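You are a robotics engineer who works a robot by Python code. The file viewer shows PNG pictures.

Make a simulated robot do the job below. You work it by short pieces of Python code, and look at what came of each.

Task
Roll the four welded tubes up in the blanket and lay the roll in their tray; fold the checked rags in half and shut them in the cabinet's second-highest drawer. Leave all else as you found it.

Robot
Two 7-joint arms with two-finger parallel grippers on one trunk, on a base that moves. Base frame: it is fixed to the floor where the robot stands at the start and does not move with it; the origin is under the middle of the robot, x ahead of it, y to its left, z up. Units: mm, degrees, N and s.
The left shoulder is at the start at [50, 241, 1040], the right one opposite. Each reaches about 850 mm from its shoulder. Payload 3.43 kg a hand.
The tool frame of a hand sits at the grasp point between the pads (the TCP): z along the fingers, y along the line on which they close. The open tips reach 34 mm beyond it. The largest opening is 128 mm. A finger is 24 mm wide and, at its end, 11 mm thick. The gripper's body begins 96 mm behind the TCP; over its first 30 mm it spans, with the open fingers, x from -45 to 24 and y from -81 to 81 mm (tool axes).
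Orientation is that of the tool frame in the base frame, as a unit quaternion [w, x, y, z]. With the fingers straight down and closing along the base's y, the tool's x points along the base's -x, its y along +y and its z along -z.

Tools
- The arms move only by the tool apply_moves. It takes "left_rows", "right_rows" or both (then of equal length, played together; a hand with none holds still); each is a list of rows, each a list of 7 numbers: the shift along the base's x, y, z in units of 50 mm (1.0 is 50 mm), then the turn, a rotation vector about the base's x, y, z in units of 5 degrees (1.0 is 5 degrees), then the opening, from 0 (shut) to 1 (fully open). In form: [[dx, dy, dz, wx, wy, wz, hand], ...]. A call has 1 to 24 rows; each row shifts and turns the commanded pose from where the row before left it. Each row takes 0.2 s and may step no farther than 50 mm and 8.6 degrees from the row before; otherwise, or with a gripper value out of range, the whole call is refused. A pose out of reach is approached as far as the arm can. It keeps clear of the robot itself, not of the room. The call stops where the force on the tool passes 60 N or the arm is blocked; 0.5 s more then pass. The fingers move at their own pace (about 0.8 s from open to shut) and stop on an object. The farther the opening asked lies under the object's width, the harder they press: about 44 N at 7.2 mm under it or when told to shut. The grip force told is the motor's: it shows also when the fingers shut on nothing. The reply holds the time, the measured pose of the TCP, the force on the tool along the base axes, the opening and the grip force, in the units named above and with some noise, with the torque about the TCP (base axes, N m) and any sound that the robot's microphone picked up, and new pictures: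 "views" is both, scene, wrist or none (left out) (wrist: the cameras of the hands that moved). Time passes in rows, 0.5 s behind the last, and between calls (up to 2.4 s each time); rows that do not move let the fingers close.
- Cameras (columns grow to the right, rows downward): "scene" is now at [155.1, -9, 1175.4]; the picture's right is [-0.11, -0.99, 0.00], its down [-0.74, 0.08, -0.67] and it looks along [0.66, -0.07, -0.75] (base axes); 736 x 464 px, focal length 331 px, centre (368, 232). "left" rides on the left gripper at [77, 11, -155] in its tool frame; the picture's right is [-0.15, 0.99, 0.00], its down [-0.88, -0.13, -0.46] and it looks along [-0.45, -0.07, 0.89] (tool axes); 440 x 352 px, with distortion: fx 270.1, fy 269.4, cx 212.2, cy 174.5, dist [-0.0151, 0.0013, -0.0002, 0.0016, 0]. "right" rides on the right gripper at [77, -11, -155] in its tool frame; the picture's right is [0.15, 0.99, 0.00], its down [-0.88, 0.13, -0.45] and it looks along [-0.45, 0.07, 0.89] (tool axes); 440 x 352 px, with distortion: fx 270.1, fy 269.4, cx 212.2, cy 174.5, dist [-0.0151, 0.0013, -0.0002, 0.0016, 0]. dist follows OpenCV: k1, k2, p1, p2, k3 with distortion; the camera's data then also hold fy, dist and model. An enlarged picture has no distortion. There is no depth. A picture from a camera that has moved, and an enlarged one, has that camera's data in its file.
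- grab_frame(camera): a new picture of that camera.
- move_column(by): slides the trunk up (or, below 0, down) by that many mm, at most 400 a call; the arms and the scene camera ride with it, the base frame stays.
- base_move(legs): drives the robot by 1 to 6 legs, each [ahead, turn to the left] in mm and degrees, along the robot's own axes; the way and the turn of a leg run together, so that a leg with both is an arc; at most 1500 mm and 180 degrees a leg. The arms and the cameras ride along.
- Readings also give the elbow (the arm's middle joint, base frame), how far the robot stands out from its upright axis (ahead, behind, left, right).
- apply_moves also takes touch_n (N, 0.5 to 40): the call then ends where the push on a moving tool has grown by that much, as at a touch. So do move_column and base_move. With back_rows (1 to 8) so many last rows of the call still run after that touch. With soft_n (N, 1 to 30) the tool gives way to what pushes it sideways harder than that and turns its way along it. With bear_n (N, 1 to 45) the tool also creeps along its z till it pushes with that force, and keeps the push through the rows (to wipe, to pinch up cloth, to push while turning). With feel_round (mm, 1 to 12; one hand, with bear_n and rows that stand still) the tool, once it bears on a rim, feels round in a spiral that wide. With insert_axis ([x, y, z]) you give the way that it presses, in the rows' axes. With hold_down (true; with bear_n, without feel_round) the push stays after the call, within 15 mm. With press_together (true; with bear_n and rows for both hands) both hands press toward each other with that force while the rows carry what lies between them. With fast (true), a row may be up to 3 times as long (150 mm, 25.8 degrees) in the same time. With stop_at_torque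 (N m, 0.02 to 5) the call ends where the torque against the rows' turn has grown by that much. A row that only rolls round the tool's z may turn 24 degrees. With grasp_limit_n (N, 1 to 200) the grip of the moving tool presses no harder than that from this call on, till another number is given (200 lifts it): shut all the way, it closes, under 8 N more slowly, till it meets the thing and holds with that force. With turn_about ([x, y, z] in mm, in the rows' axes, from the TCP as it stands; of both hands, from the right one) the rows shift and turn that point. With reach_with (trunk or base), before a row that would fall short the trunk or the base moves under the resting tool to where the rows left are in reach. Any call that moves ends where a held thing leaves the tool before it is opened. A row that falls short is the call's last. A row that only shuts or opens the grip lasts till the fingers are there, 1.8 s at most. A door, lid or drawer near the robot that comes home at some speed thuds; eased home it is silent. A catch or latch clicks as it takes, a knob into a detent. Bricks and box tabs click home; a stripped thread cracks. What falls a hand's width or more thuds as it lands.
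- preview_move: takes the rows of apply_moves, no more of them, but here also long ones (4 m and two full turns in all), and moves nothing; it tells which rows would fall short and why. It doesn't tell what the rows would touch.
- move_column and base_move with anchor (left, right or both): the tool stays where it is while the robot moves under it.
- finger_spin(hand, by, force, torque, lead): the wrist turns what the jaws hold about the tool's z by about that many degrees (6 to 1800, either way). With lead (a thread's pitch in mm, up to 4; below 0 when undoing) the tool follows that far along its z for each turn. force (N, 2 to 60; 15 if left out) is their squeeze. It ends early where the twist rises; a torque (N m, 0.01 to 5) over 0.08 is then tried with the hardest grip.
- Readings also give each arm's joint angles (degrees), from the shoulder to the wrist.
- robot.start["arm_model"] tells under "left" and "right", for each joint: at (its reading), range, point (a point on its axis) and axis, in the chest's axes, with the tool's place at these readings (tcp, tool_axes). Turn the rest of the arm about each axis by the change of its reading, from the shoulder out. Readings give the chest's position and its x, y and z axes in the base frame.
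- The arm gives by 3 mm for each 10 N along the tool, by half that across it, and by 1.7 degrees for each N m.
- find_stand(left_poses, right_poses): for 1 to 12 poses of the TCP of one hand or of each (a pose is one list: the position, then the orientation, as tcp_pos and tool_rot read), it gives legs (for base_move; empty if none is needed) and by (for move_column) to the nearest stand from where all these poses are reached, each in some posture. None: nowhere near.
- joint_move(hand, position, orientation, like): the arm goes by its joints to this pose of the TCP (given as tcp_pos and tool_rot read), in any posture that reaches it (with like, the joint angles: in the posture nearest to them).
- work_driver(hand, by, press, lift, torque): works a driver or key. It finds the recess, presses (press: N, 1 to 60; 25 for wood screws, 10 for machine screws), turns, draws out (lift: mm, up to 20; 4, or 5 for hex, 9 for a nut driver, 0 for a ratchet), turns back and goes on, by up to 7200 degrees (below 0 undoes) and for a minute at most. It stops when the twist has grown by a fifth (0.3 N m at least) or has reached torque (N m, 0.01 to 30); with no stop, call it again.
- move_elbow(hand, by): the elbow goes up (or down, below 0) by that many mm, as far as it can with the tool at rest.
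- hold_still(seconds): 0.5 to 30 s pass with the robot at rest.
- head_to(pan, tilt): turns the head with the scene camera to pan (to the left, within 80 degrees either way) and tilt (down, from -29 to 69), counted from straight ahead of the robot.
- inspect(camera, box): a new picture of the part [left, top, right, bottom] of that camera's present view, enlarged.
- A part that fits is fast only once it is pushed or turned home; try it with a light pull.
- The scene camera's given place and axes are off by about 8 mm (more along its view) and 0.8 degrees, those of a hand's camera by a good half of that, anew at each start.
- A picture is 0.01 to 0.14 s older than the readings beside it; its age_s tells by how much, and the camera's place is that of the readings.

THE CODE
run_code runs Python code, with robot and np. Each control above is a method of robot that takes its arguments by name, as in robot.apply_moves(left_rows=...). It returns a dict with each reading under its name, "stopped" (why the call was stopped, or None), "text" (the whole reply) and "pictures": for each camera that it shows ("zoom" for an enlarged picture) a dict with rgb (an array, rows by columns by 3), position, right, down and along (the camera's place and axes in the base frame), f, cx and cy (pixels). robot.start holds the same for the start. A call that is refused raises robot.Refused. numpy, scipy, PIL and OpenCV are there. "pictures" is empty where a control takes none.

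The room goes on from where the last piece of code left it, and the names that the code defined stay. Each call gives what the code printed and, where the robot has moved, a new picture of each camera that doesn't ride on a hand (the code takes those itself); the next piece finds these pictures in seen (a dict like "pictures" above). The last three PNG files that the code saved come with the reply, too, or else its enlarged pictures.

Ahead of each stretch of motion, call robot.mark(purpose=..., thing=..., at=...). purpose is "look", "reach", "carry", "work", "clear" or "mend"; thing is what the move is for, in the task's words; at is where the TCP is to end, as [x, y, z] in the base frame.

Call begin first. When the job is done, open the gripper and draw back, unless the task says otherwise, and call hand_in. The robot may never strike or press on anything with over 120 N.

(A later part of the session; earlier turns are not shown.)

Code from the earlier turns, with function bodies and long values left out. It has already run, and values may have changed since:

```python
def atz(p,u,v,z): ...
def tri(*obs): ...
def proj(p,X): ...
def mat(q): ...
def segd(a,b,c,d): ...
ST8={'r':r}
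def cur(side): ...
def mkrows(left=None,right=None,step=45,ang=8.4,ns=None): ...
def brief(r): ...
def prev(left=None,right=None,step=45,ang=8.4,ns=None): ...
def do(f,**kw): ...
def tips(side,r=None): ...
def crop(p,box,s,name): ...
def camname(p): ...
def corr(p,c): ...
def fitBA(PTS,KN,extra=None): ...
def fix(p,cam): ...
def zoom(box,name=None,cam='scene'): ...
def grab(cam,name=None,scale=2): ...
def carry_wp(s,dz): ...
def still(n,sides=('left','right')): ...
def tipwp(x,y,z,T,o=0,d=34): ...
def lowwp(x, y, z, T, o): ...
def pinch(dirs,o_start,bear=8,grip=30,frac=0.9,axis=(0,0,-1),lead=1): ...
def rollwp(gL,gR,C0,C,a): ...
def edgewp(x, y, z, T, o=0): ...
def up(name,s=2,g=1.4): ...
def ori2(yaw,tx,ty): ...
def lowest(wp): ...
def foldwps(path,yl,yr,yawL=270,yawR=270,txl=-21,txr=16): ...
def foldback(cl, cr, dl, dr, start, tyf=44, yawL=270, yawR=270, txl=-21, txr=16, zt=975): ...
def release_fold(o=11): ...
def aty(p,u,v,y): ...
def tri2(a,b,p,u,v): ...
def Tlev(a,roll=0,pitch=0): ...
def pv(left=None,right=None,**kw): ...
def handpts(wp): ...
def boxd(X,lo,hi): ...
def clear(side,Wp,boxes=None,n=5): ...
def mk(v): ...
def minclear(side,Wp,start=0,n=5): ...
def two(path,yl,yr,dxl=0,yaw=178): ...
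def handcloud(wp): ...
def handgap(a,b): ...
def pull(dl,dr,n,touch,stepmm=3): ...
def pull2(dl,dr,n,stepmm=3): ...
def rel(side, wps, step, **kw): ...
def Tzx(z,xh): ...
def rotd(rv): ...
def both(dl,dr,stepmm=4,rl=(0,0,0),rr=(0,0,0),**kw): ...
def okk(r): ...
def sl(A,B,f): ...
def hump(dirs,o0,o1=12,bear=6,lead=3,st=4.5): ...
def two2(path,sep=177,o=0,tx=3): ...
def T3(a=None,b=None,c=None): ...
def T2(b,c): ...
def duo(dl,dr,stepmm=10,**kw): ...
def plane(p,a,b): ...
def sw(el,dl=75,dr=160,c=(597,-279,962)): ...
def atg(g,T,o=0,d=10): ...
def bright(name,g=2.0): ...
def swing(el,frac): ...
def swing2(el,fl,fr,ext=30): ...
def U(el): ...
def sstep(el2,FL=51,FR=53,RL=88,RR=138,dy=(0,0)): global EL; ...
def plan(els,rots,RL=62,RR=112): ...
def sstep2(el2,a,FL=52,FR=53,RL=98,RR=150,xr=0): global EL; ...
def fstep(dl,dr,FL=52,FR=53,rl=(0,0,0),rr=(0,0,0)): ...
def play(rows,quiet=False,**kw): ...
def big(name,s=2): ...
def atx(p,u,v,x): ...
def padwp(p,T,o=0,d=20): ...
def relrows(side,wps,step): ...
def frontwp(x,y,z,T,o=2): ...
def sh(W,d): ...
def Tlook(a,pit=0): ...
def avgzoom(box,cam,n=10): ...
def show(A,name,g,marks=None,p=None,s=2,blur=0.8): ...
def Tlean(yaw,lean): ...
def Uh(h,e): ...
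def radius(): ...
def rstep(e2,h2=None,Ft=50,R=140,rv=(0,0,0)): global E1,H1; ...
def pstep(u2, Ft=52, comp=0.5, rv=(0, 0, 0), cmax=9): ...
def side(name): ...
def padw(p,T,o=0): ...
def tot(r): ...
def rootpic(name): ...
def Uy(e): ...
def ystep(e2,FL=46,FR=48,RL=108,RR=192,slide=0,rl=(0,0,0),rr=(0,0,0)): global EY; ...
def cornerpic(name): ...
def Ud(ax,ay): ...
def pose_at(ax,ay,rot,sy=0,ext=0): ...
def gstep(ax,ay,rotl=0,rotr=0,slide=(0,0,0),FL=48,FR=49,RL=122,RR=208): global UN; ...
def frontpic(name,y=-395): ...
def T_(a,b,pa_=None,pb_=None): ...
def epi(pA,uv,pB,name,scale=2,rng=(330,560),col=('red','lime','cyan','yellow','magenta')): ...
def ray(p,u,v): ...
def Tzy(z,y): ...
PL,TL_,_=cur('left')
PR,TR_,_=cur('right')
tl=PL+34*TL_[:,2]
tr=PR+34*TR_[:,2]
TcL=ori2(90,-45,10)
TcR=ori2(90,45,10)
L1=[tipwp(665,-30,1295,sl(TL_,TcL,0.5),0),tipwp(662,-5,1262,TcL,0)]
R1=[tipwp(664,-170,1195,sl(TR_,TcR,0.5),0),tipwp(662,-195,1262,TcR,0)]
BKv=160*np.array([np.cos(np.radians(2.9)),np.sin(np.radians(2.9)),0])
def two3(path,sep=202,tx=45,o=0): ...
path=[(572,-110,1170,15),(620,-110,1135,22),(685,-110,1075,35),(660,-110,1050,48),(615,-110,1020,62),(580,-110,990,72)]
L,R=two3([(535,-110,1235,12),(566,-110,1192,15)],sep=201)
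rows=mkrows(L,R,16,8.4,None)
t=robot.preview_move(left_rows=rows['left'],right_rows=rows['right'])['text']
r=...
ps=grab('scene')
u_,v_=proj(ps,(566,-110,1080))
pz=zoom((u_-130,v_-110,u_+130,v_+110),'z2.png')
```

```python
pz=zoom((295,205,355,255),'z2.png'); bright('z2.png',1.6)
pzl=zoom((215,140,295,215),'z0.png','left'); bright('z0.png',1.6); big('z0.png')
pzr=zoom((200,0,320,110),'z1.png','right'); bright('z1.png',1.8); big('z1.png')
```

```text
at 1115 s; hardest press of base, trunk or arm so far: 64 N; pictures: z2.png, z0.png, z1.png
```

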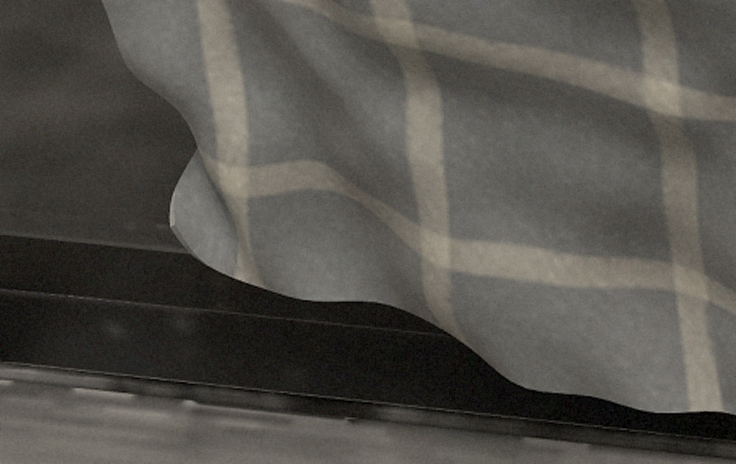

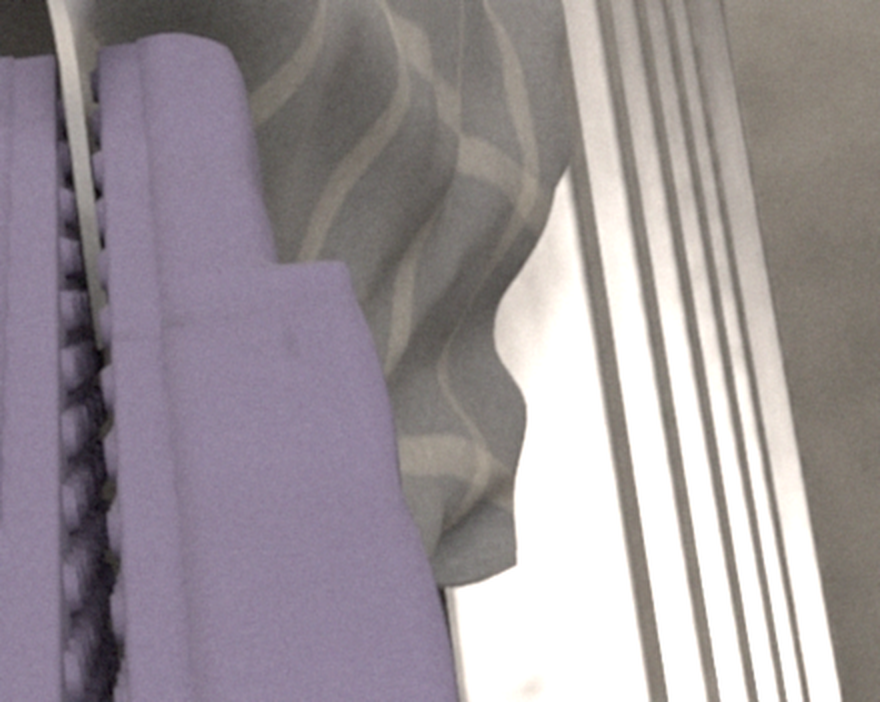

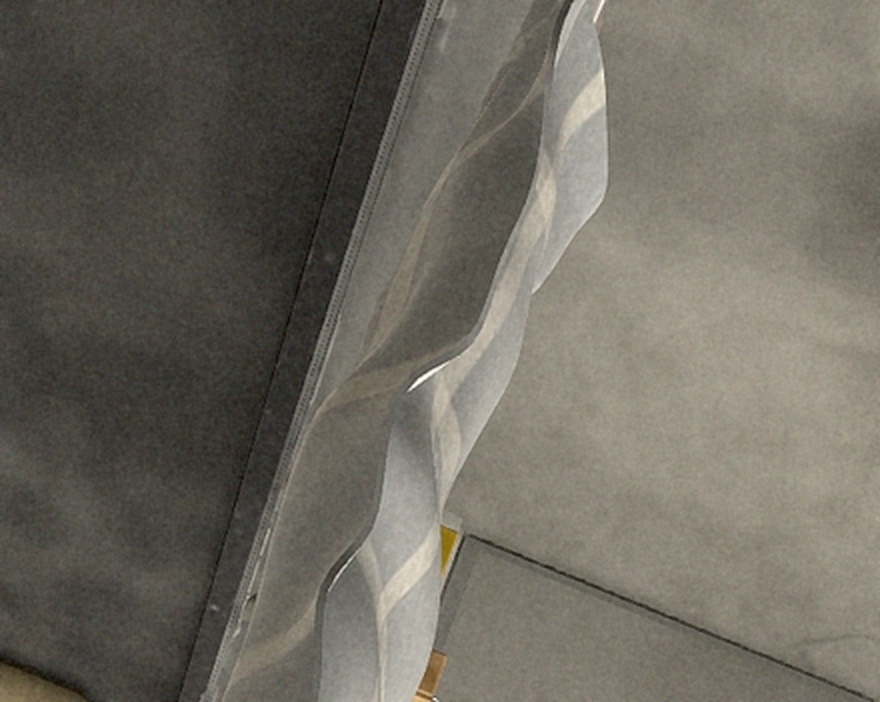

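```python
X,e=tri((pz,172,225),(pzl,516/2,565/2)); print('BL',X.round(1),e)
pz2=zoom((395,215,455,265),'z2.png'); bright('z2.png',1.6)
print('rim outer top edge',atz(pz,0,236,970).round(1),'handle top back',atz(pz,0,385,928).round(1))
pw=zoom((228,85,488,305),None)
print([atx(pw,1040/2,742/2,x).round(0) for x in (555,565,575)],[atx(pw,800/2,728/2,x).round(0) for x in (555,565,575)])
print('rim right',atz(pw,1100/2,695/2,970).round(1), 'rim left',atz(pw,300/2,607/2,970).round(1))
```

```text
BL [569.4 -11.4 995.7] [0.1, 0.1]
rim outer top edge [591.2  33.2 970. ] handle top back [591.3  39.9 928. ]
[array([ 555., -236.,  961.]), array([ 565., -238.,  951.]), array([ 575., -239.,  941.])] [array([ 555., -137.,  956.]), array([ 565., -136.,  946.]), array([ 575., -135.,  936.])]
rim right [ 576.7 -260.5  970. ] rim left [587.8  91.8 970. ]
at 1115 s; hardest press of base, trunk or arm so far: 64 N; pictures: z2.png
```

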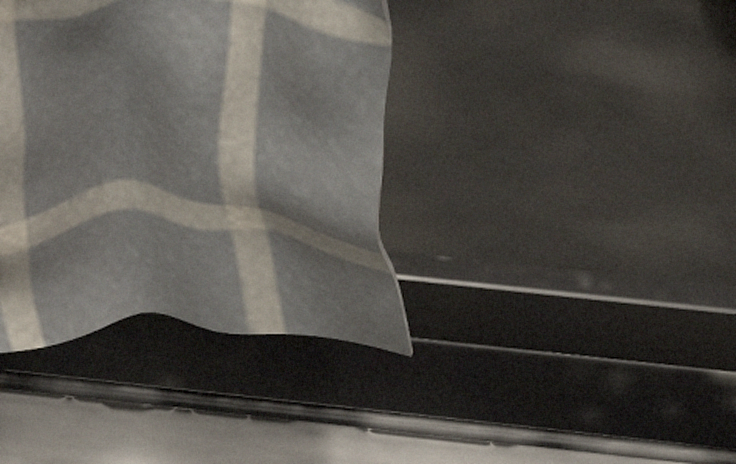

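```python
def two4(path,sep=201,tx=45,o=0):
    L=[];R=[]
    for (xl,zl),(xr,zr),y,ty in path:
        s=np.sqrt(max(sep**2-(zl-zr)**2-(xl-xr)**2,1))
        L.append(tipwp(xl,y+s/2,zl,ori2(90,-tx,ty),o)); R.append(tipwp(xr,y-s/2,zr,ori2(90,tx,ty),o))
    return L,R
path=[((574,1150),(572,1180),-110,15),((600,1141),(597,1170),-110,18),((640,1112),(637,1140),-110,25),((690,1068),(686,1092),-110,35)]
L,R=two4(path)
rows=mkrows(L,R,14,8.4,None)
t=robot.preview_move(left_rows=rows['left'],right_rows=rows['right'])['text']; print(len(rows['left']),t[:200])
if 'every row' in t:
    robot.mark(purpose='work',thing='grey checked rag, fold in half',at=[float(x) for x in R[-1][0]])
    r=play(rows,True); print(r['stopped'],r['left_force'],r['right_force'],r['left_opening'],r['right_opening'],r['left_elbow'],r['right_elbow'])
pz=zoom((265,130,465,270),'z2.png'); bright('z2.png',1.4); big('z2.png'); pl=grab('left','l0.png'); pr=grab('right','r0.png'); bright('r0.png',1.4)
```

```text
15 every row is in reach
None [-1.6, 2.0, 1.9] [-1.5, -1.2, 1.4] 1.9 1.9 [283.0, 160.0, 1187.0] [311.9, -527.0, 1182.0]
at 1118 s; hardest press of base, trunk or arm so far: 64 N; pictures: scene, z2.png, l0.png, r0.png
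```

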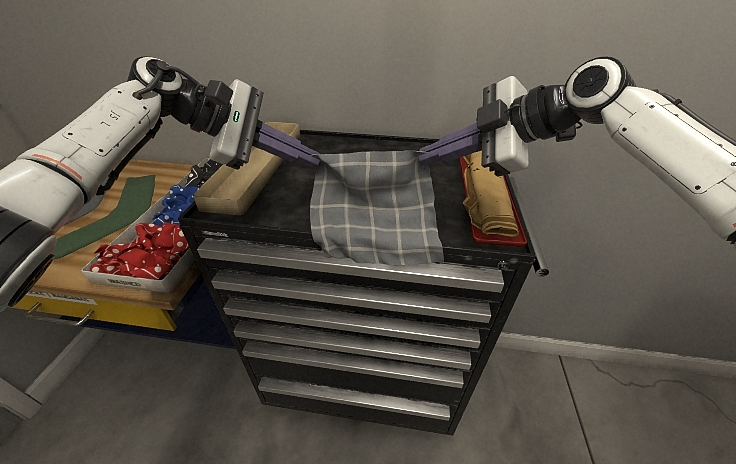

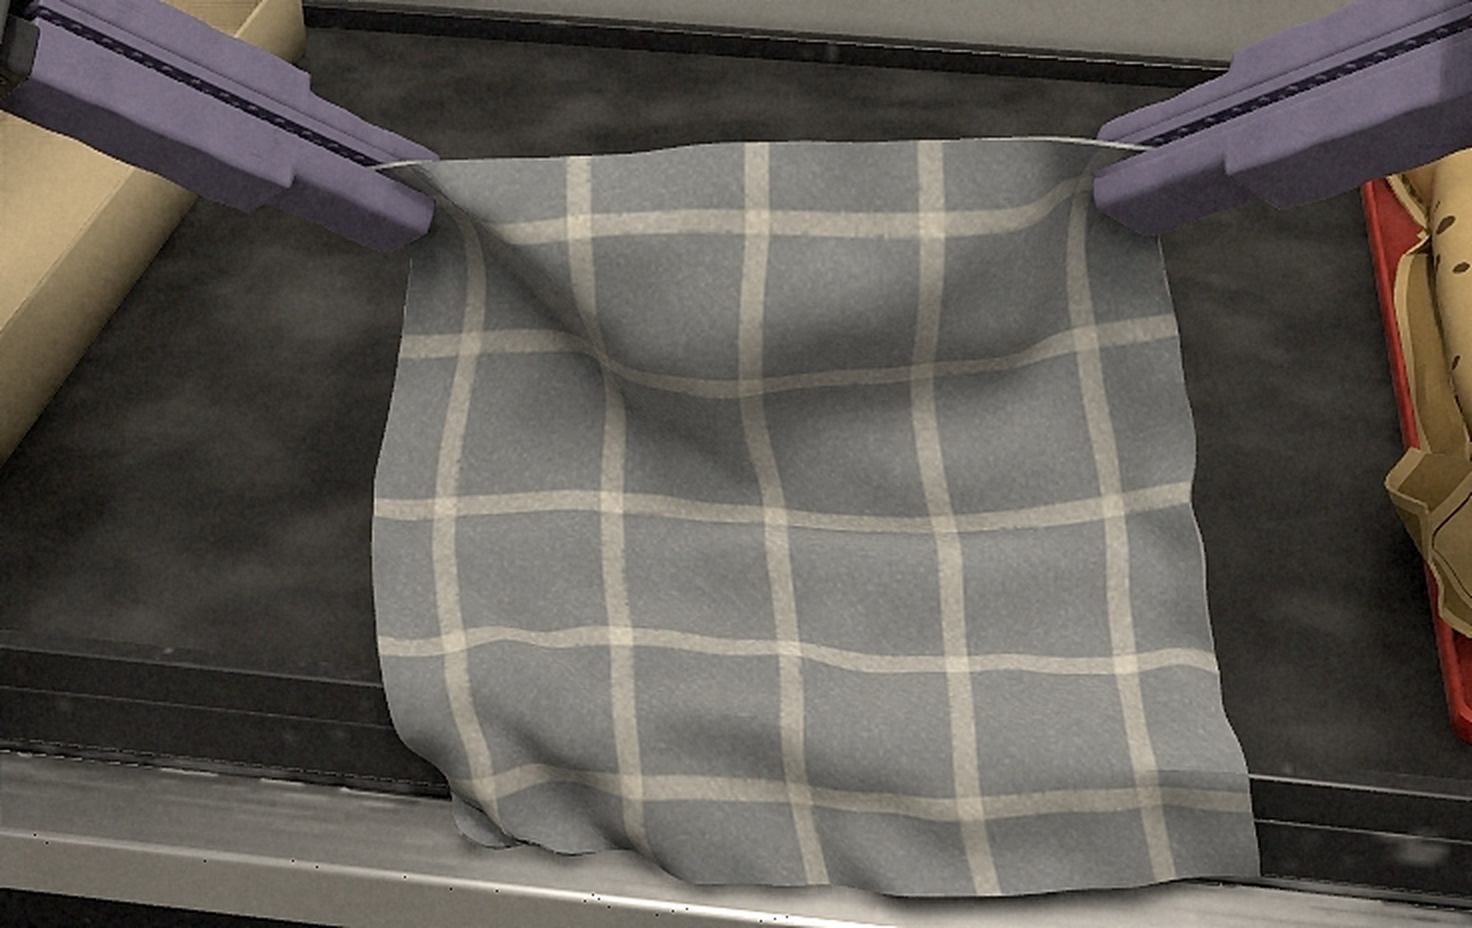

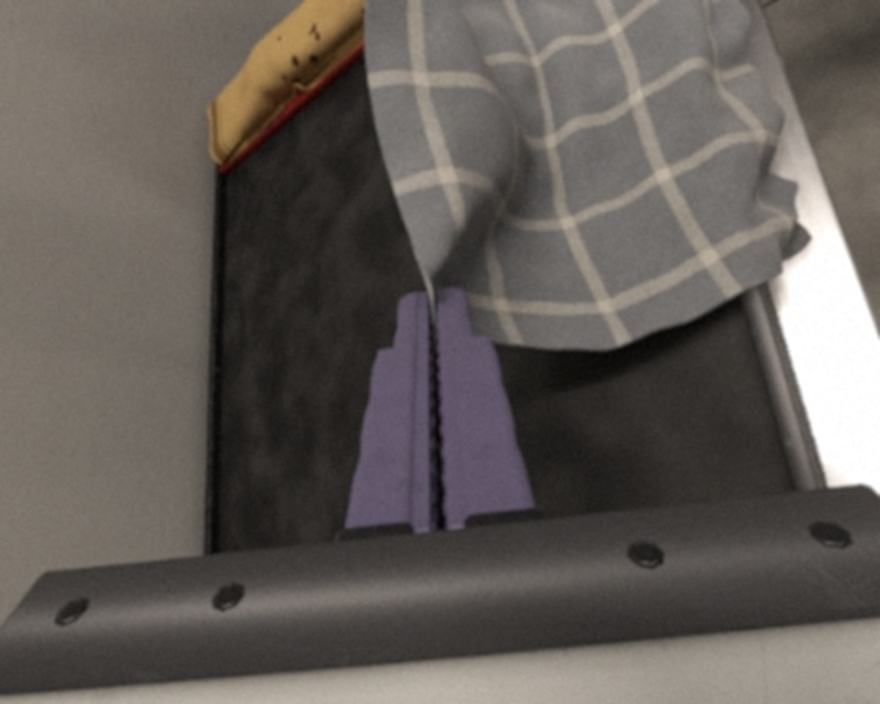

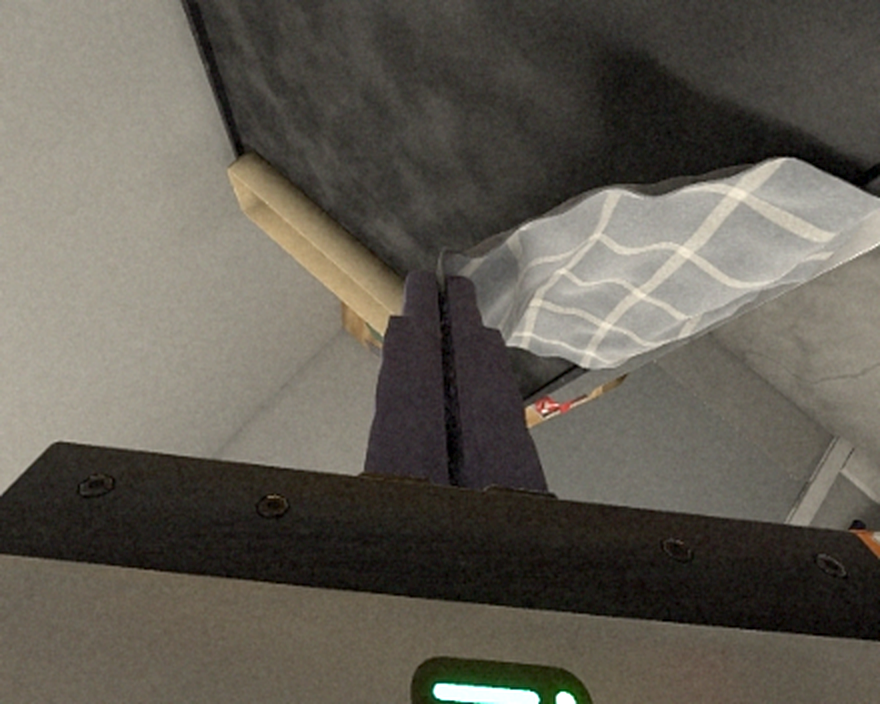

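```python
path=[((712,1098),(702,1096),-110,38)]
L,R=two4(path)
rows=mkrows(L,R,9,8.4,None)
t=robot.preview_move(left_rows=rows['left'],right_rows=rows['right'])['text']; print(len(rows['left']),t[:200])
if 'every row' in t:
    r=play(rows,True); print(r['stopped'],r['left_force'],r['right_force'],r['left_joint angles'])
pz=zoom((265,130,465,270),'z2.png'); bright('z2.png',1.4); big('z2.png'); pl=grab('left','l0.png'); pr=grab('right','r0.png'); bright('r0.png',1.4)
```

```text
5 every row is in reach
None [-1.4, 2.1, -0.9] [-1.4, 0.5, 0.3] [90.7, 9.7, -37.0, 2.6, -89.4, 74.8, -124.1]
at 1121 s; hardest press of base, trunk or arm so far: 64 N; pictures: scene, z2.png, l0.png, r0.png
```

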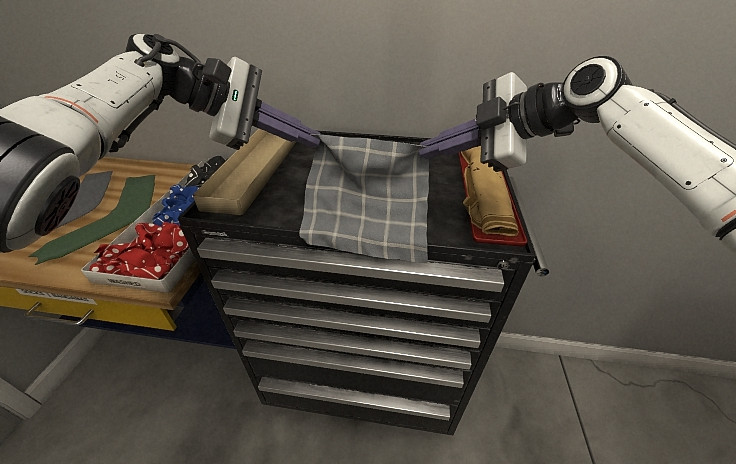

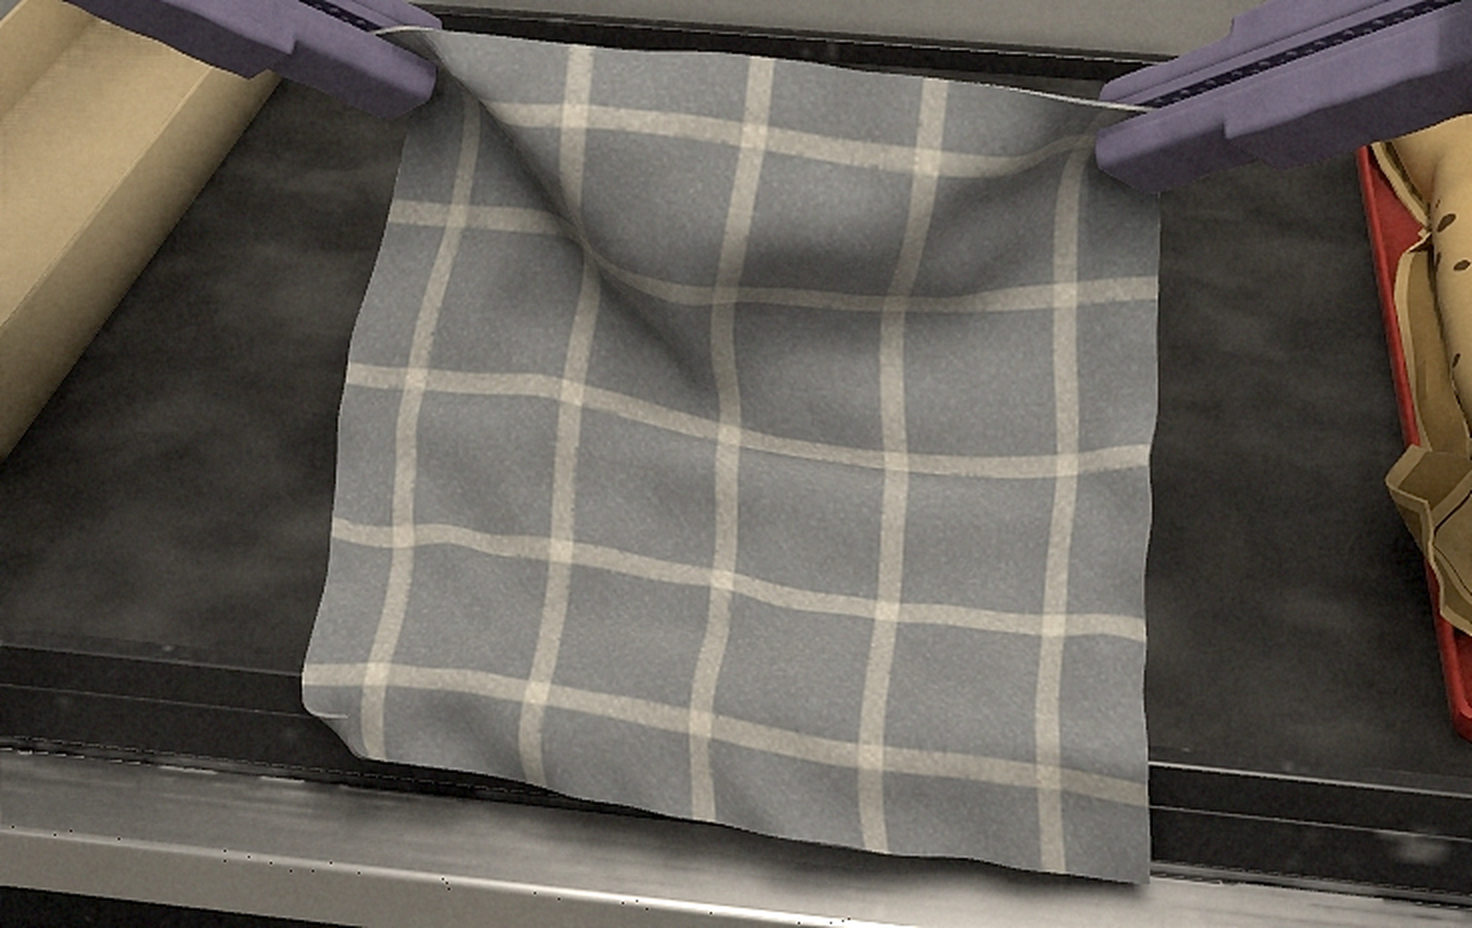

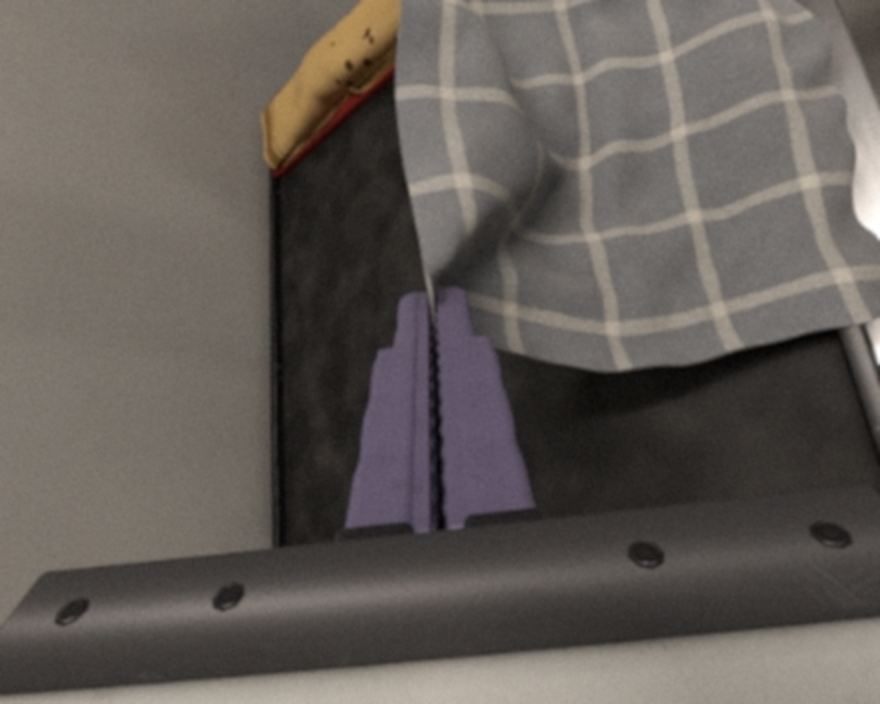

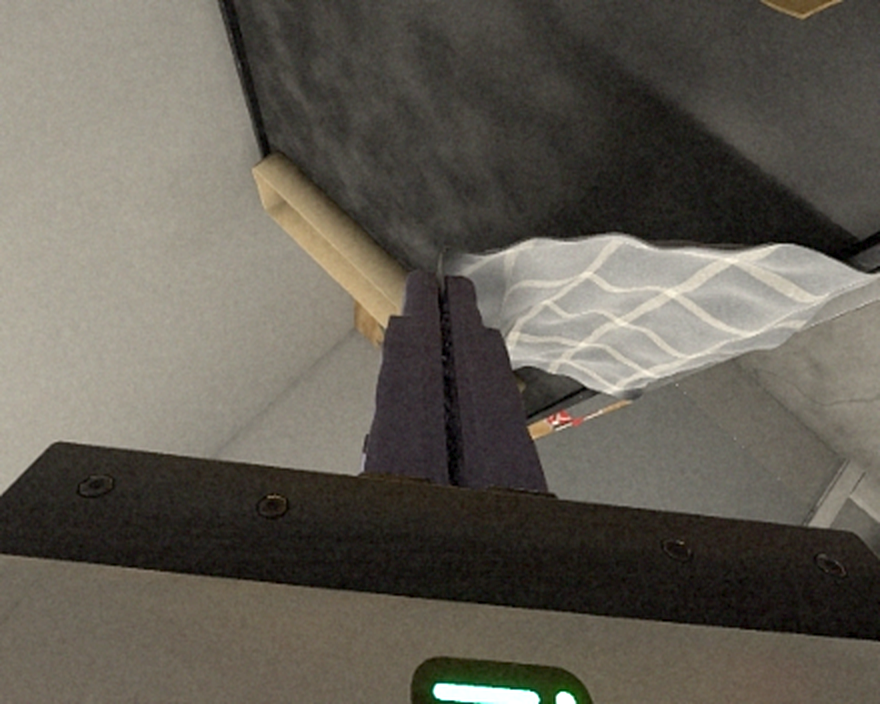

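```python
for nm,uv,z in (('BR',(1149,884),958),('R5',(1148,795),970),('L5',(303,676),972),('BL1',(372,759),962),('M5',(700,725),972),('M hem',(703,820),960),('R4',(1145,630),975),('L4',(333,528),975),('rimL',(200,665),970),('rimR',(1250,773),970)):
    print(nm,atz(pz,uv[0]/2,uv[1]/2,z).round(1))
print(cur('left')[0]+34*cur('left')[1][:,2],cur('right')[0]+34*cur('right')[1][:,2])
for s in ('left','right'):
    F,H=handpts(cur(s)); print(s,[tuple(int(x) for x in (proj(pz,f)*2).round()) for f in F if abs((f-cur(s)[0])@cur(s)[1][:,2]-34)<0.1])
```

```text
BR [ 552.2 -232.1  958. ]
R5 [ 573.5 -230.6  970. ]
L5 [589.3   4.9 972. ]
BL1 [568.7 -19.2 962. ]
M5 [ 583.4 -108.6  972. ]
M hem [ 558.7 -112.8  960. ]
R4 [ 637.5 -230.   975. ]
L4 [654.4  13.8 975. ]
rimL [592.4  36.  970. ]
rimR [ 585.8 -258.1  970. ]
[ 709.858   -9.365 1098.202] [ 701.956 -210.106 1095.886]
left [(392, 80), (397, 45), (391, 86), (386, 121), (438, 55), (443, 19), (437, 61), (431, 98)]
right [(1095, 116), (1098, 79), (1094, 123), (1092, 161), (1151, 148), (1154, 112), (1151, 154), (1148, 191)]
at 1121 s; hardest press of base, trunk or arm so far: 64 N; pictures: none, as the robot has not moved
```

```python
p=grab('scene','s.png')
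z=zoom([200,80,560,400],'z.png')
r=ST8['r']; print(r['text'])
```

```text
time: 1120.4
left_tcp_pos: [695.0, 14.6, 1117.2]
left_tool_rot: [-0.041, -0.529, 0.707, -0.468]
left_force: [-1.4, 2.1, -0.9]
left_moment: [-0.24, 0.13, -0.03]
left_opening: 1.9
left_grasp_force: 43.6
left_joint angles: [90.7, 9.7, -37.0, 2.6, -89.4, 74.8, -124.1]
left_elbow: [300.0, 110.0, 1251.0]
right_tcp_pos: [687.2, -234.2, 1114.8]
right_tool_rot: [-0.469, 0.706, -0.529, -0.044]
right_force: [-1.4, 0.5, 0.3]
right_moment: [-0.17, -0.12, -0.24]
right_opening: 1.9
right_grasp_force: 43.8
right_joint angles: [78.1, 23.0, -58.3, 53.1, 95.7, -56.4, -85.2]
right_elbow: [315.0, -518.0, 1182.0]
left joints allow a turn about the tool's z of: [0.0, 0.0]
right joints allow a turn about the tool's z of: [260.0, -80.0]
trunk travel left (down, up): [-402.0, -1.0]
robot x, y, heading: [-40.4, -190.8, 3.2]
stands out: [780.0, 280.0, 390.0, 420.0]
chest position: [-41.5, -190.6, 1231.4]
chest axes: [[0.9985, 0.055, -0.0002], [-0.055, 0.9985, -0.0001], [0.0001, 0.0001, 1.0]]
head pan, tilt: [3.9, 40.0]
hardest press of base, trunk or arm so far: 64 N
stops so far: 7, the hardest at 62 N
at 1121 s; hardest press of base, trunk or arm so far: 64 N; pictures: s.png, z.png
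```

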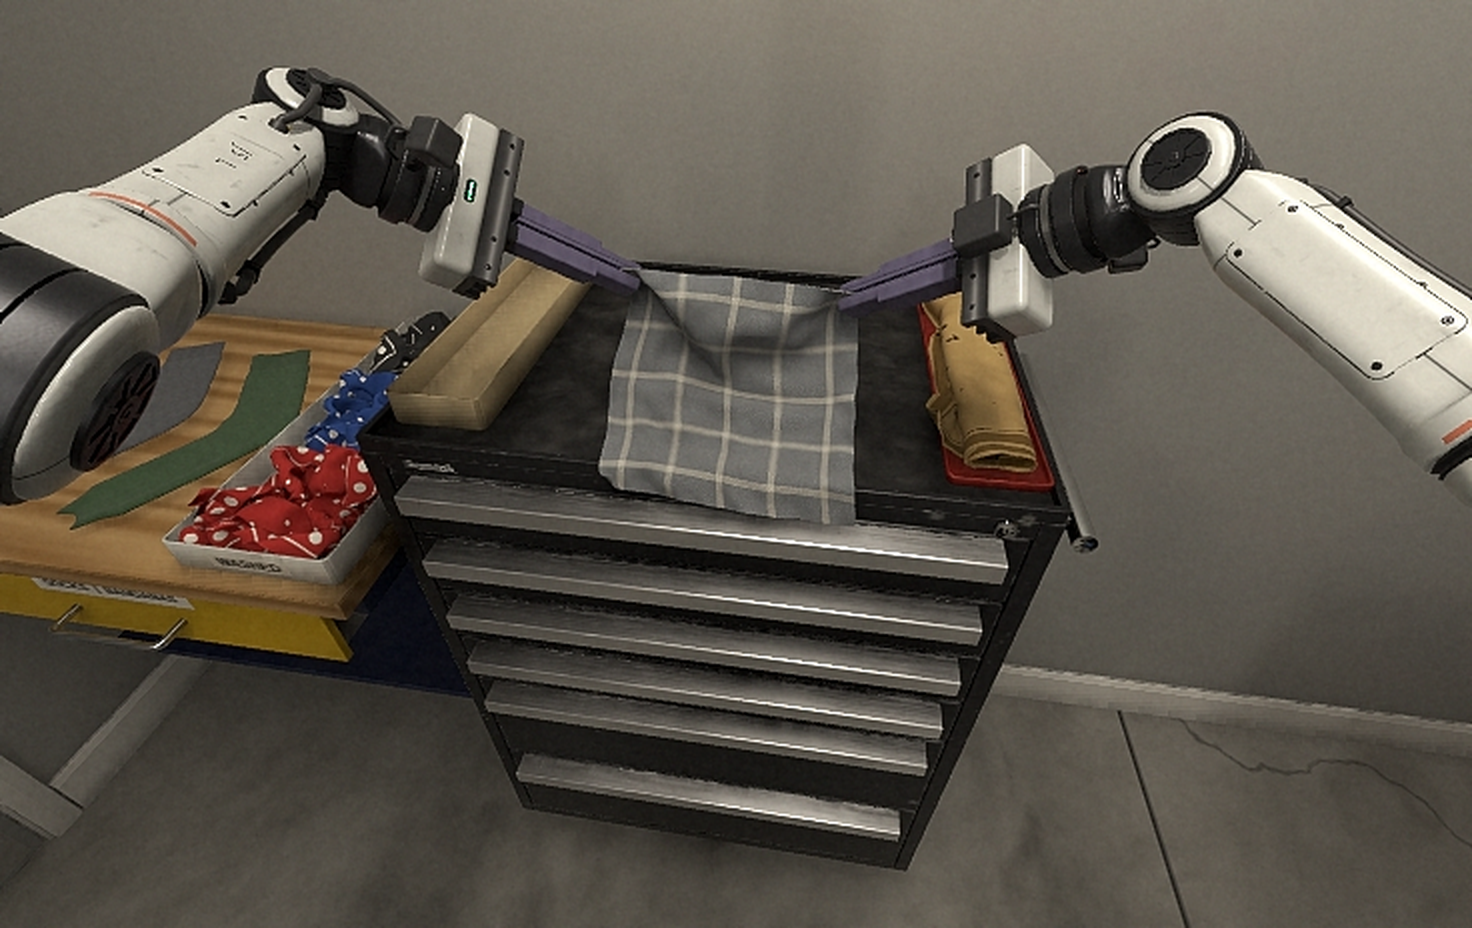

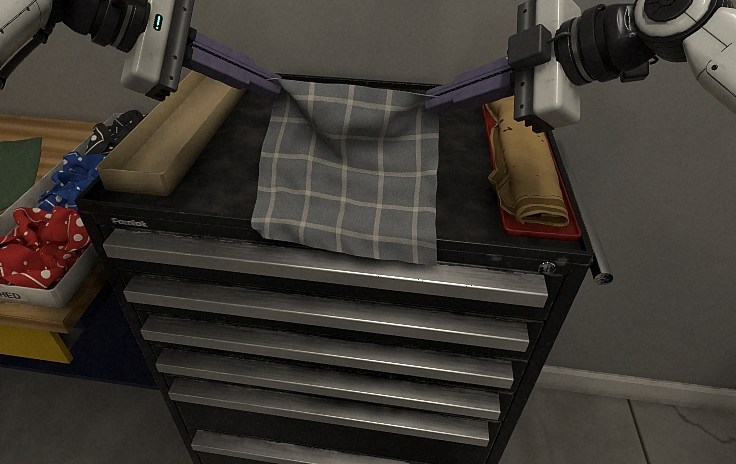

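```python
L,R=two4([((704,1075),(697,1074),-110,38),((690,1061),(683,1060),-111,40),((668,1060),(660,1059),-112,44),((643,1050),(635,1050),-112,52)],sep=201)
clear('left',L); clear('right',R)
rows=mkrows(L,R,step=14)
print(robot.preview_move(left_rows=rows['left'],right_rows=rows['right'])['text'])
robot.mark(purpose='work',thing='grey checked rag',at=[570,-112,1005])
r=play(rows)
z=zoom([230,100,500,300],'z.png')
```

```text
[ 704.  -10. 1075.] {}
[ 690.  -11. 1061.] {}
[ 668.  -12. 1060.] {}
[ 643.  -12. 1050.] {'bin': (109, 60)}
[ 697. -210. 1074.] {}
[ 683. -211. 1060.] {'roll': (84, 54)}
[ 660. -212. 1059.] {'roll': (82, 53)}
[ 635. -212. 1050.] {'roll': (80, 55)}
every row is in reach
t=1122.8 stop=None
 L P=[626.7, 12.8, 1064.8] z=[ 0.55 -0.71 -0.43] x=[-0.56 -0.7   0.44] F=[0.8, 1.2, 1.8] open=1.9 grip=44.5 q=[53, 33, -32, 70, -88, 58, -106]
 R P=[615.6, -237.2, 1064.1] z=[ 0.57  0.7  -0.43] x=[ 0.56 -0.71 -0.43] F=[-0.6, 1.1, -1.9] open=1.9 grip=44.3 q=[63, 39, -62, 88, 79, -34, -72]
 base [-40.4, -190.9, 3.2] chest z 1231
 >> left joints allow a turn about the tool's z of: [60.0, -280.0]
 >> right joints allow a turn about the tool's z of: [280.0, -100.0]
 >> hardest press of base, trunk or arm so far: 64 N
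 >> stops so far: 7, the hardest at 62 N
at 1123 s; hardest press of base, trunk or arm so far: 64 N; pictures: scene, z.png
```

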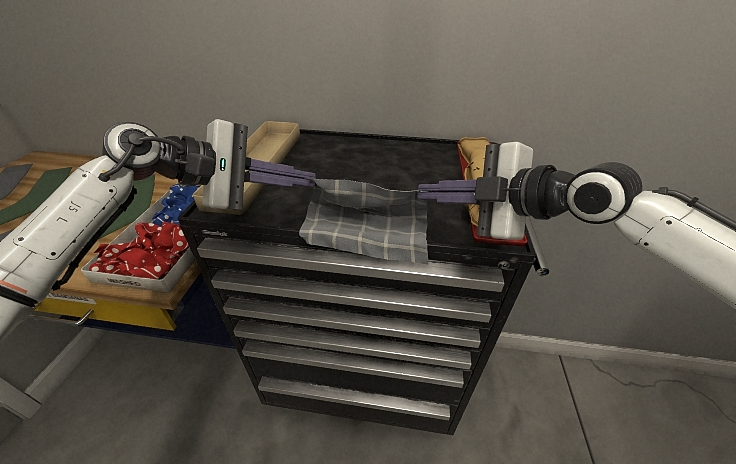

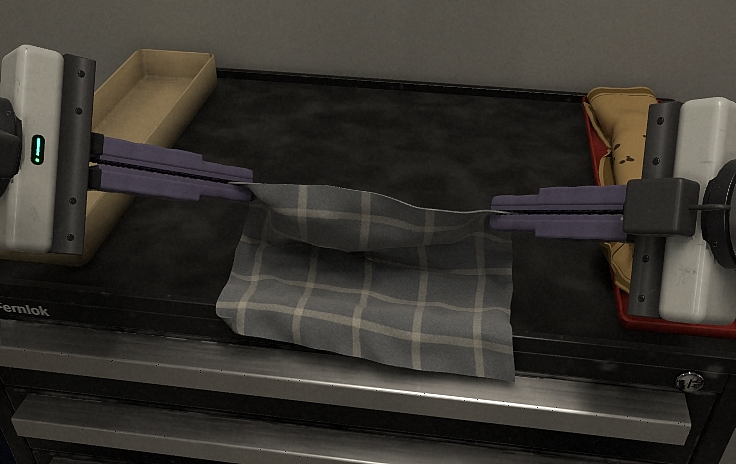

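```python
zs=zoom([285,170,445,272],'z.png')
pl=grab('left','l.png'); pr=grab('right','r.png')
for s in ('left','right'):
    P,T,o=cur(s); print(s,np.round(P+34*T[:,2],1),proj(zs,P+34*T[:,2]))
```

```text
left [ 645.5  -11.4 1050.1] [124.851  46.426]
right [ 634.8 -213.2 1049.6] [629.164  99.566]
at 1123 s; hardest press of base, trunk or arm so far: 64 N; pictures: z.png, l.png, r.png
```

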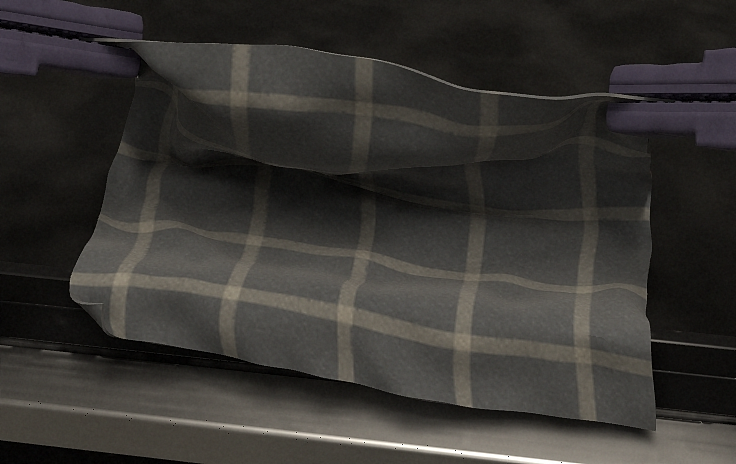

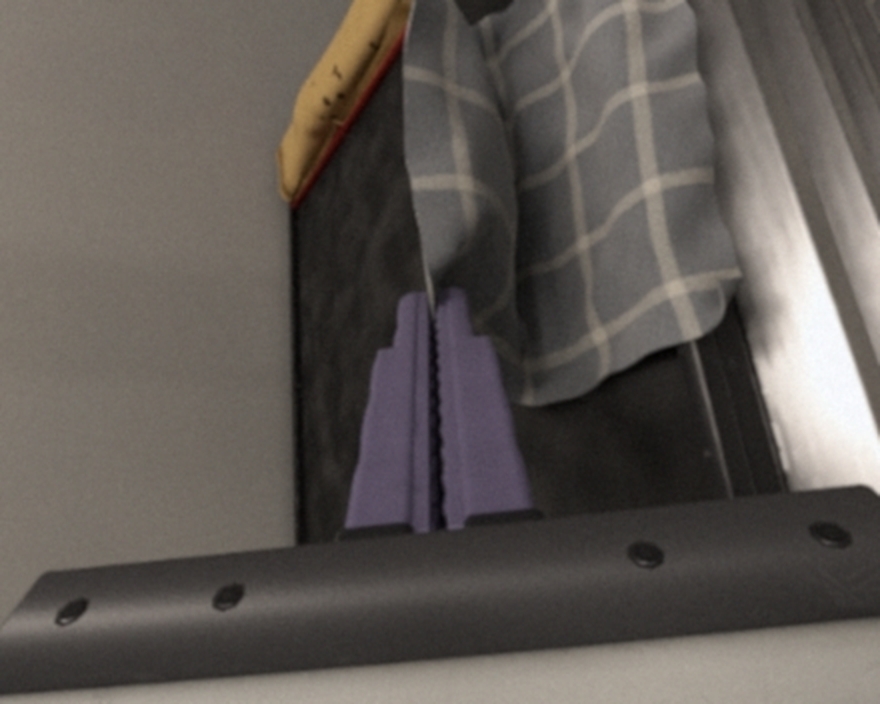

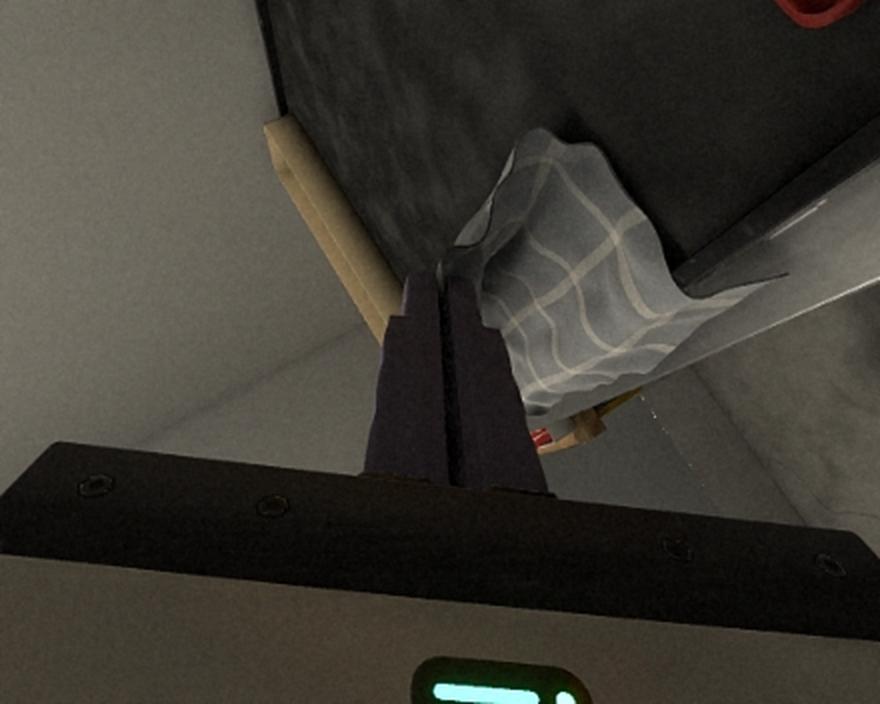

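```python
print('right corner',tri((zs,656,430),(pr,788/2,273/2)))
print('left stripe end',tri((zs,118,337),(pl,738/2,273/2)))
print('left stripe cross',tri((zs,123,281),(pl,677/2,290/2)))
print('left edge at hem stripe',tri((zs,72,281),(pl,693/2,340/2)))
print('2nd stripe cross',tri((zs,232,293),(pl,654/2,186/2)))
print('2nd stripe end',tri((zs,228,356),(pl,712/2,176/2)))
print('left second row',tri((zs,142,227),(pl,597/2,337/2)))
print('left third row',tri((zs,162,161),(pl,530/2,372/2)))
print('right stripe crosses',tri((zs,582,356),(pr,662/2,318/2)),tri((zs,583,288),(pr,616/2,236/2)))
print('right edge at hem stripe',tri((zs,650,367),(pr,716/2,296/2)))
```

```text
right corner (array([ 572.761, -236.568,  934.648]), [0.7, 0.7])
left stripe end (array([579.526, -15.709, 952.476]), [0.6, 0.6])
left stripe cross (array([597.446, -14.38 , 966.979]), [0.1, 0.1])
left edge at hem stripe (array([597.038,   7.047, 965.442]), [0.6, 0.6])
2nd stripe cross (array([594.248, -60.906, 968.254]), [0.1, 0.1])
2nd stripe end (array([579.139, -61.613, 948.038]), [0.8, 0.8])
left second row (array([642.851, -11.186, 961.025]), [1.3, 1.3])
left third row (array([690.134,  -8.518, 961.749]), [0.4, 0.4])
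right stripe crosses (array([ 582.999, -203.31 ,  964.283]), [2.6, 2.6]) (array([ 625.11 , -204.067,  961.052]), [0.0, 0.0])
right edge at hem stripe (array([ 579.891, -231.101,  961.891]), [0.4, 0.4])
at 1123 s; hardest press of base, trunk or arm so far: 64 N; pictures: none, as the robot has not moved
```

```python
L,R=two4([((620,1030),(608,1030),-113,60),((601,1008),(588,1007),-113.5,67),((590,990),(577,989),-113.5,72)],sep=201)
clear('left',L); clear('right',R)
rows=mkrows(L,R,step=10)
print(robot.preview_move(left_rows=rows['left'],right_rows=rows['right'])['text'])
r=play(rows)
zs=zoom([270,175,460,295],'z.png')
pl=grab('left','l.png'); pr=grab('right','r.png')
```

```text
[ 620.  -13. 1030.] {'cab': (46, 55), 'bin': (107, 56)}
[ 601.  -13. 1008.] {'cab': (25, 37), 'h': (65, 46)}
[590. -13. 990.] {'cab': (7, 34), 'h': (46, 42)}
[ 608. -213. 1030.] {'cab': (46, 56)}
[ 588. -214. 1007.] {'cab': (24, 50)}
[ 577. -214.  989.] {'cab': (7, 52), 'h': (45, 54)}
every row is in reach
t=1126.0 stop=None
 L P=[566.7, 10.8, 996.9] z=[ 0.68 -0.7  -0.22] x=[-0.67 -0.71  0.22] F=[-0.6, 1.5, 3.3] open=1.9 grip=44.2 q=[25, 35, -21, 87, -83, 39, -132]
 R P=[554.8, -237.1, 996.7] z=[ 0.67  0.71 -0.22] x=[ 0.68 -0.7  -0.22] F=[-2.9, 0.2, 0.8] open=1.9 grip=43.8 q=[39, 44, -56, 101, 43, -13, -63]
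 base [-40.4, -190.9, 3.2] chest z 1230
 >> left joints allow a turn about the tool's z of: [40.0, -360.0]
 >> right joints allow a turn about the tool's z of: [230.0, -250.0]
 >> hardest press of base, trunk or arm so far: 64 N
 >> stops so far: 7, the hardest at 62 N
at 1126 s; hardest press of base, trunk or arm so far: 64 N; pictures: scene, z.png, l.png, r.png
```

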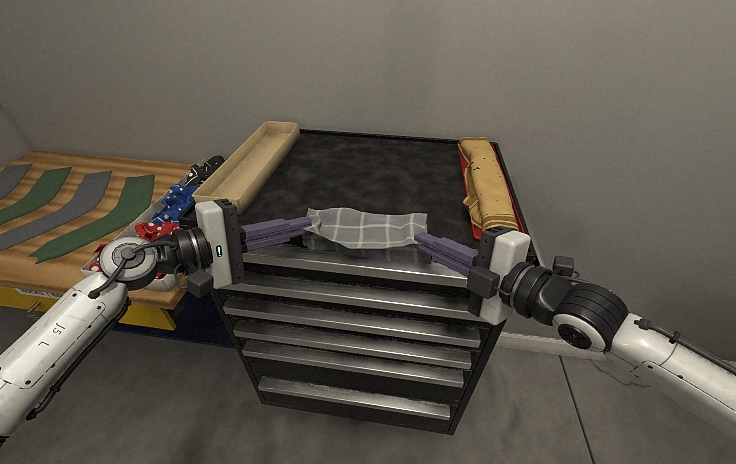

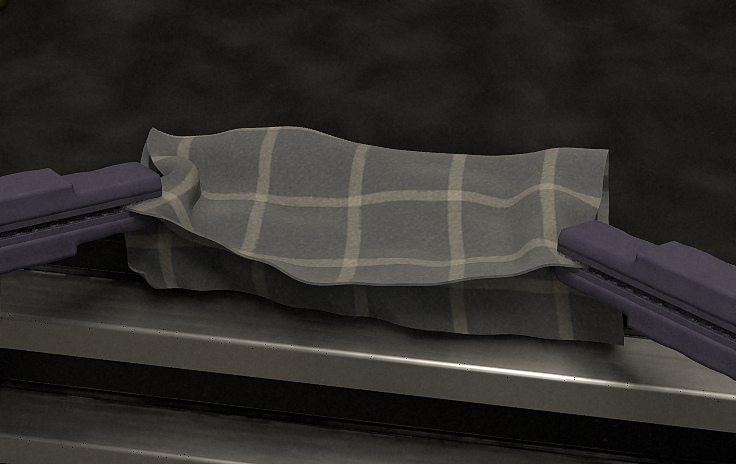

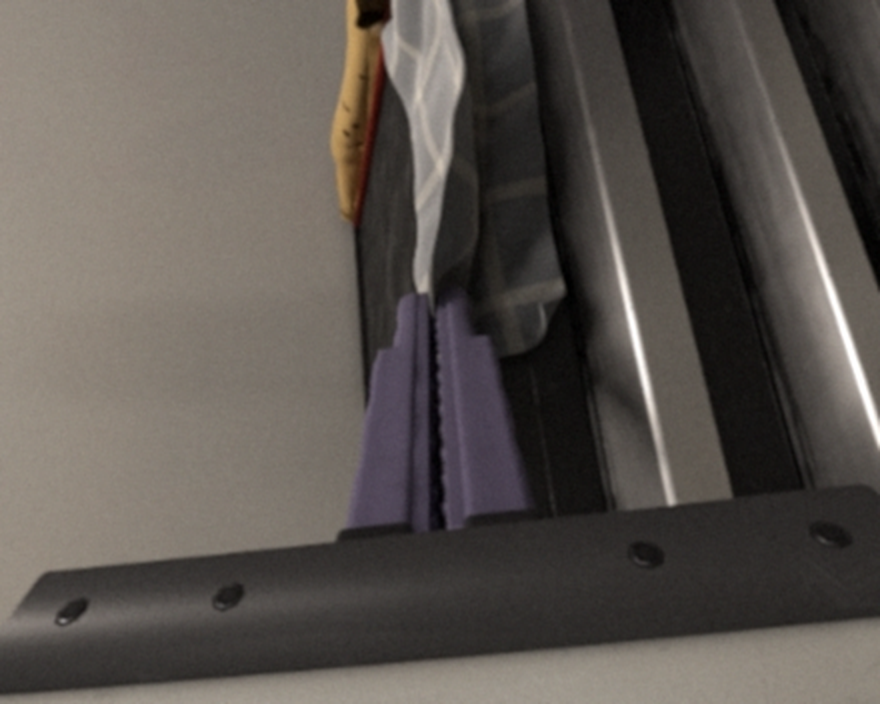

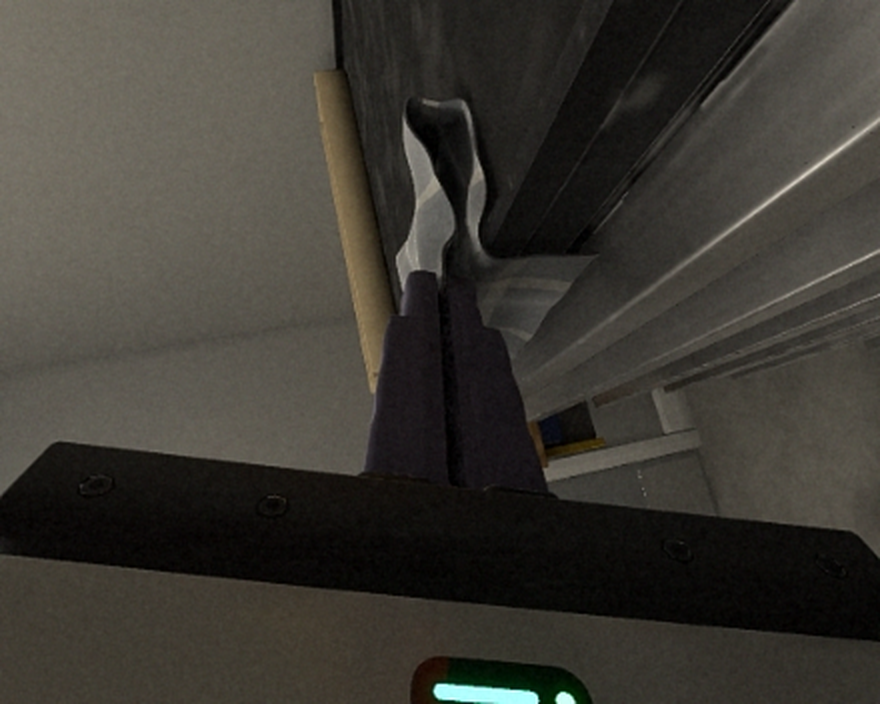

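```python
for nm,(u,v) in dict(h2=(250,253),h3=(349,263),h4=(457,262),h5=(545,243),s2=(259,198),s3=(355,200),s4=(456,195),s5=(549,187),f2=(270,127),f3=(361,144),f4=(458,154),f5=(551,148),fr=(608,150)).items():
    print(nm,[atz(zs,u,v,z).round(0) for z in (970,980,990)])
print(tri((zs,250,253),(pl,439/2,166/2)),tri((zs,349,263),(pl,457/2,62/2)))
print('low hem',tri((zs,170,290),(pl,565/2,288/2)),tri((zs,262,295),(pl,545/2,188/2)),tri((zs,362,316),(pl,536/2,96/2)),tri((zs,623,345),(pr,598/2,256/2)))
print('fold right end top/bottom', tri((zs,608,150),(pr,407/2,103/2)))
zl=zoom([160,0,320,190],'l.png','left'); zr=zoom([180,30,340,190],'r.png','right')
```

```text
h2 [array([575., -64., 970.]), array([564., -67., 980.]), array([553., -69., 990.])]
h3 [array([ 574., -111.,  970.]), array([ 563., -112.,  980.]), array([ 553., -114.,  990.])]
h4 [array([ 582., -161.,  970.]), array([ 571., -161.,  980.]), array([ 559., -161.,  990.])]
h5 [array([ 601., -201.,  970.]), array([ 589., -200.,  980.]), array([ 577., -200.,  990.])]
s2 [array([616., -60., 970.]), array([604., -63., 980.]), array([592., -66., 990.])]
s3 [array([ 620., -107.,  970.]), array([ 608., -109.,  980.]), array([ 596., -111.,  990.])]
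s4 [array([ 631., -156.,  970.]), array([ 619., -157.,  980.]), array([ 606., -157.,  990.])]
s5 [array([ 643., -202.,  970.]), array([ 631., -201.,  980.]), array([ 618., -201.,  990.])]
f2 [array([675., -54., 970.]), array([661., -57., 980.]), array([648., -60., 990.])]
f3 [array([ 666., -104.,  970.]), array([ 653., -106.,  980.]), array([ 640., -108.,  990.])]
f4 [array([ 664., -155.,  970.]), array([ 651., -155.,  980.]), array([ 638., -156.,  990.])]
f5 [array([ 676., -202.,  970.]), array([ 663., -202.,  980.]), array([ 649., -201.,  990.])]
fr [array([ 678., -232.,  970.]), array([ 665., -230.,  980.]), array([ 651., -229.,  990.])]
(array([563.15 , -65.721, 986.015]), [4.1, 4.1]) (array([ 564.407, -112.536,  977.236]), [1.4, 1.4])
low hem (array([579.092, -20.96 , 938.814]), [1.3, 1.3]) (array([580.117, -66.84 , 938.999]), [0.4, 0.4]) (array([ 579.472, -115.918,  933.232]), [1.5, 1.5]) (array([ 573.626, -241.705,  934.058]), [0.2, 0.2])
fold right end top/bottom (array([ 656.937, -229.293,  985.258]), [0.4, 0.4])
at 1126 s; hardest press of base, trunk or arm so far: 64 N; pictures: l.png, r.png
```

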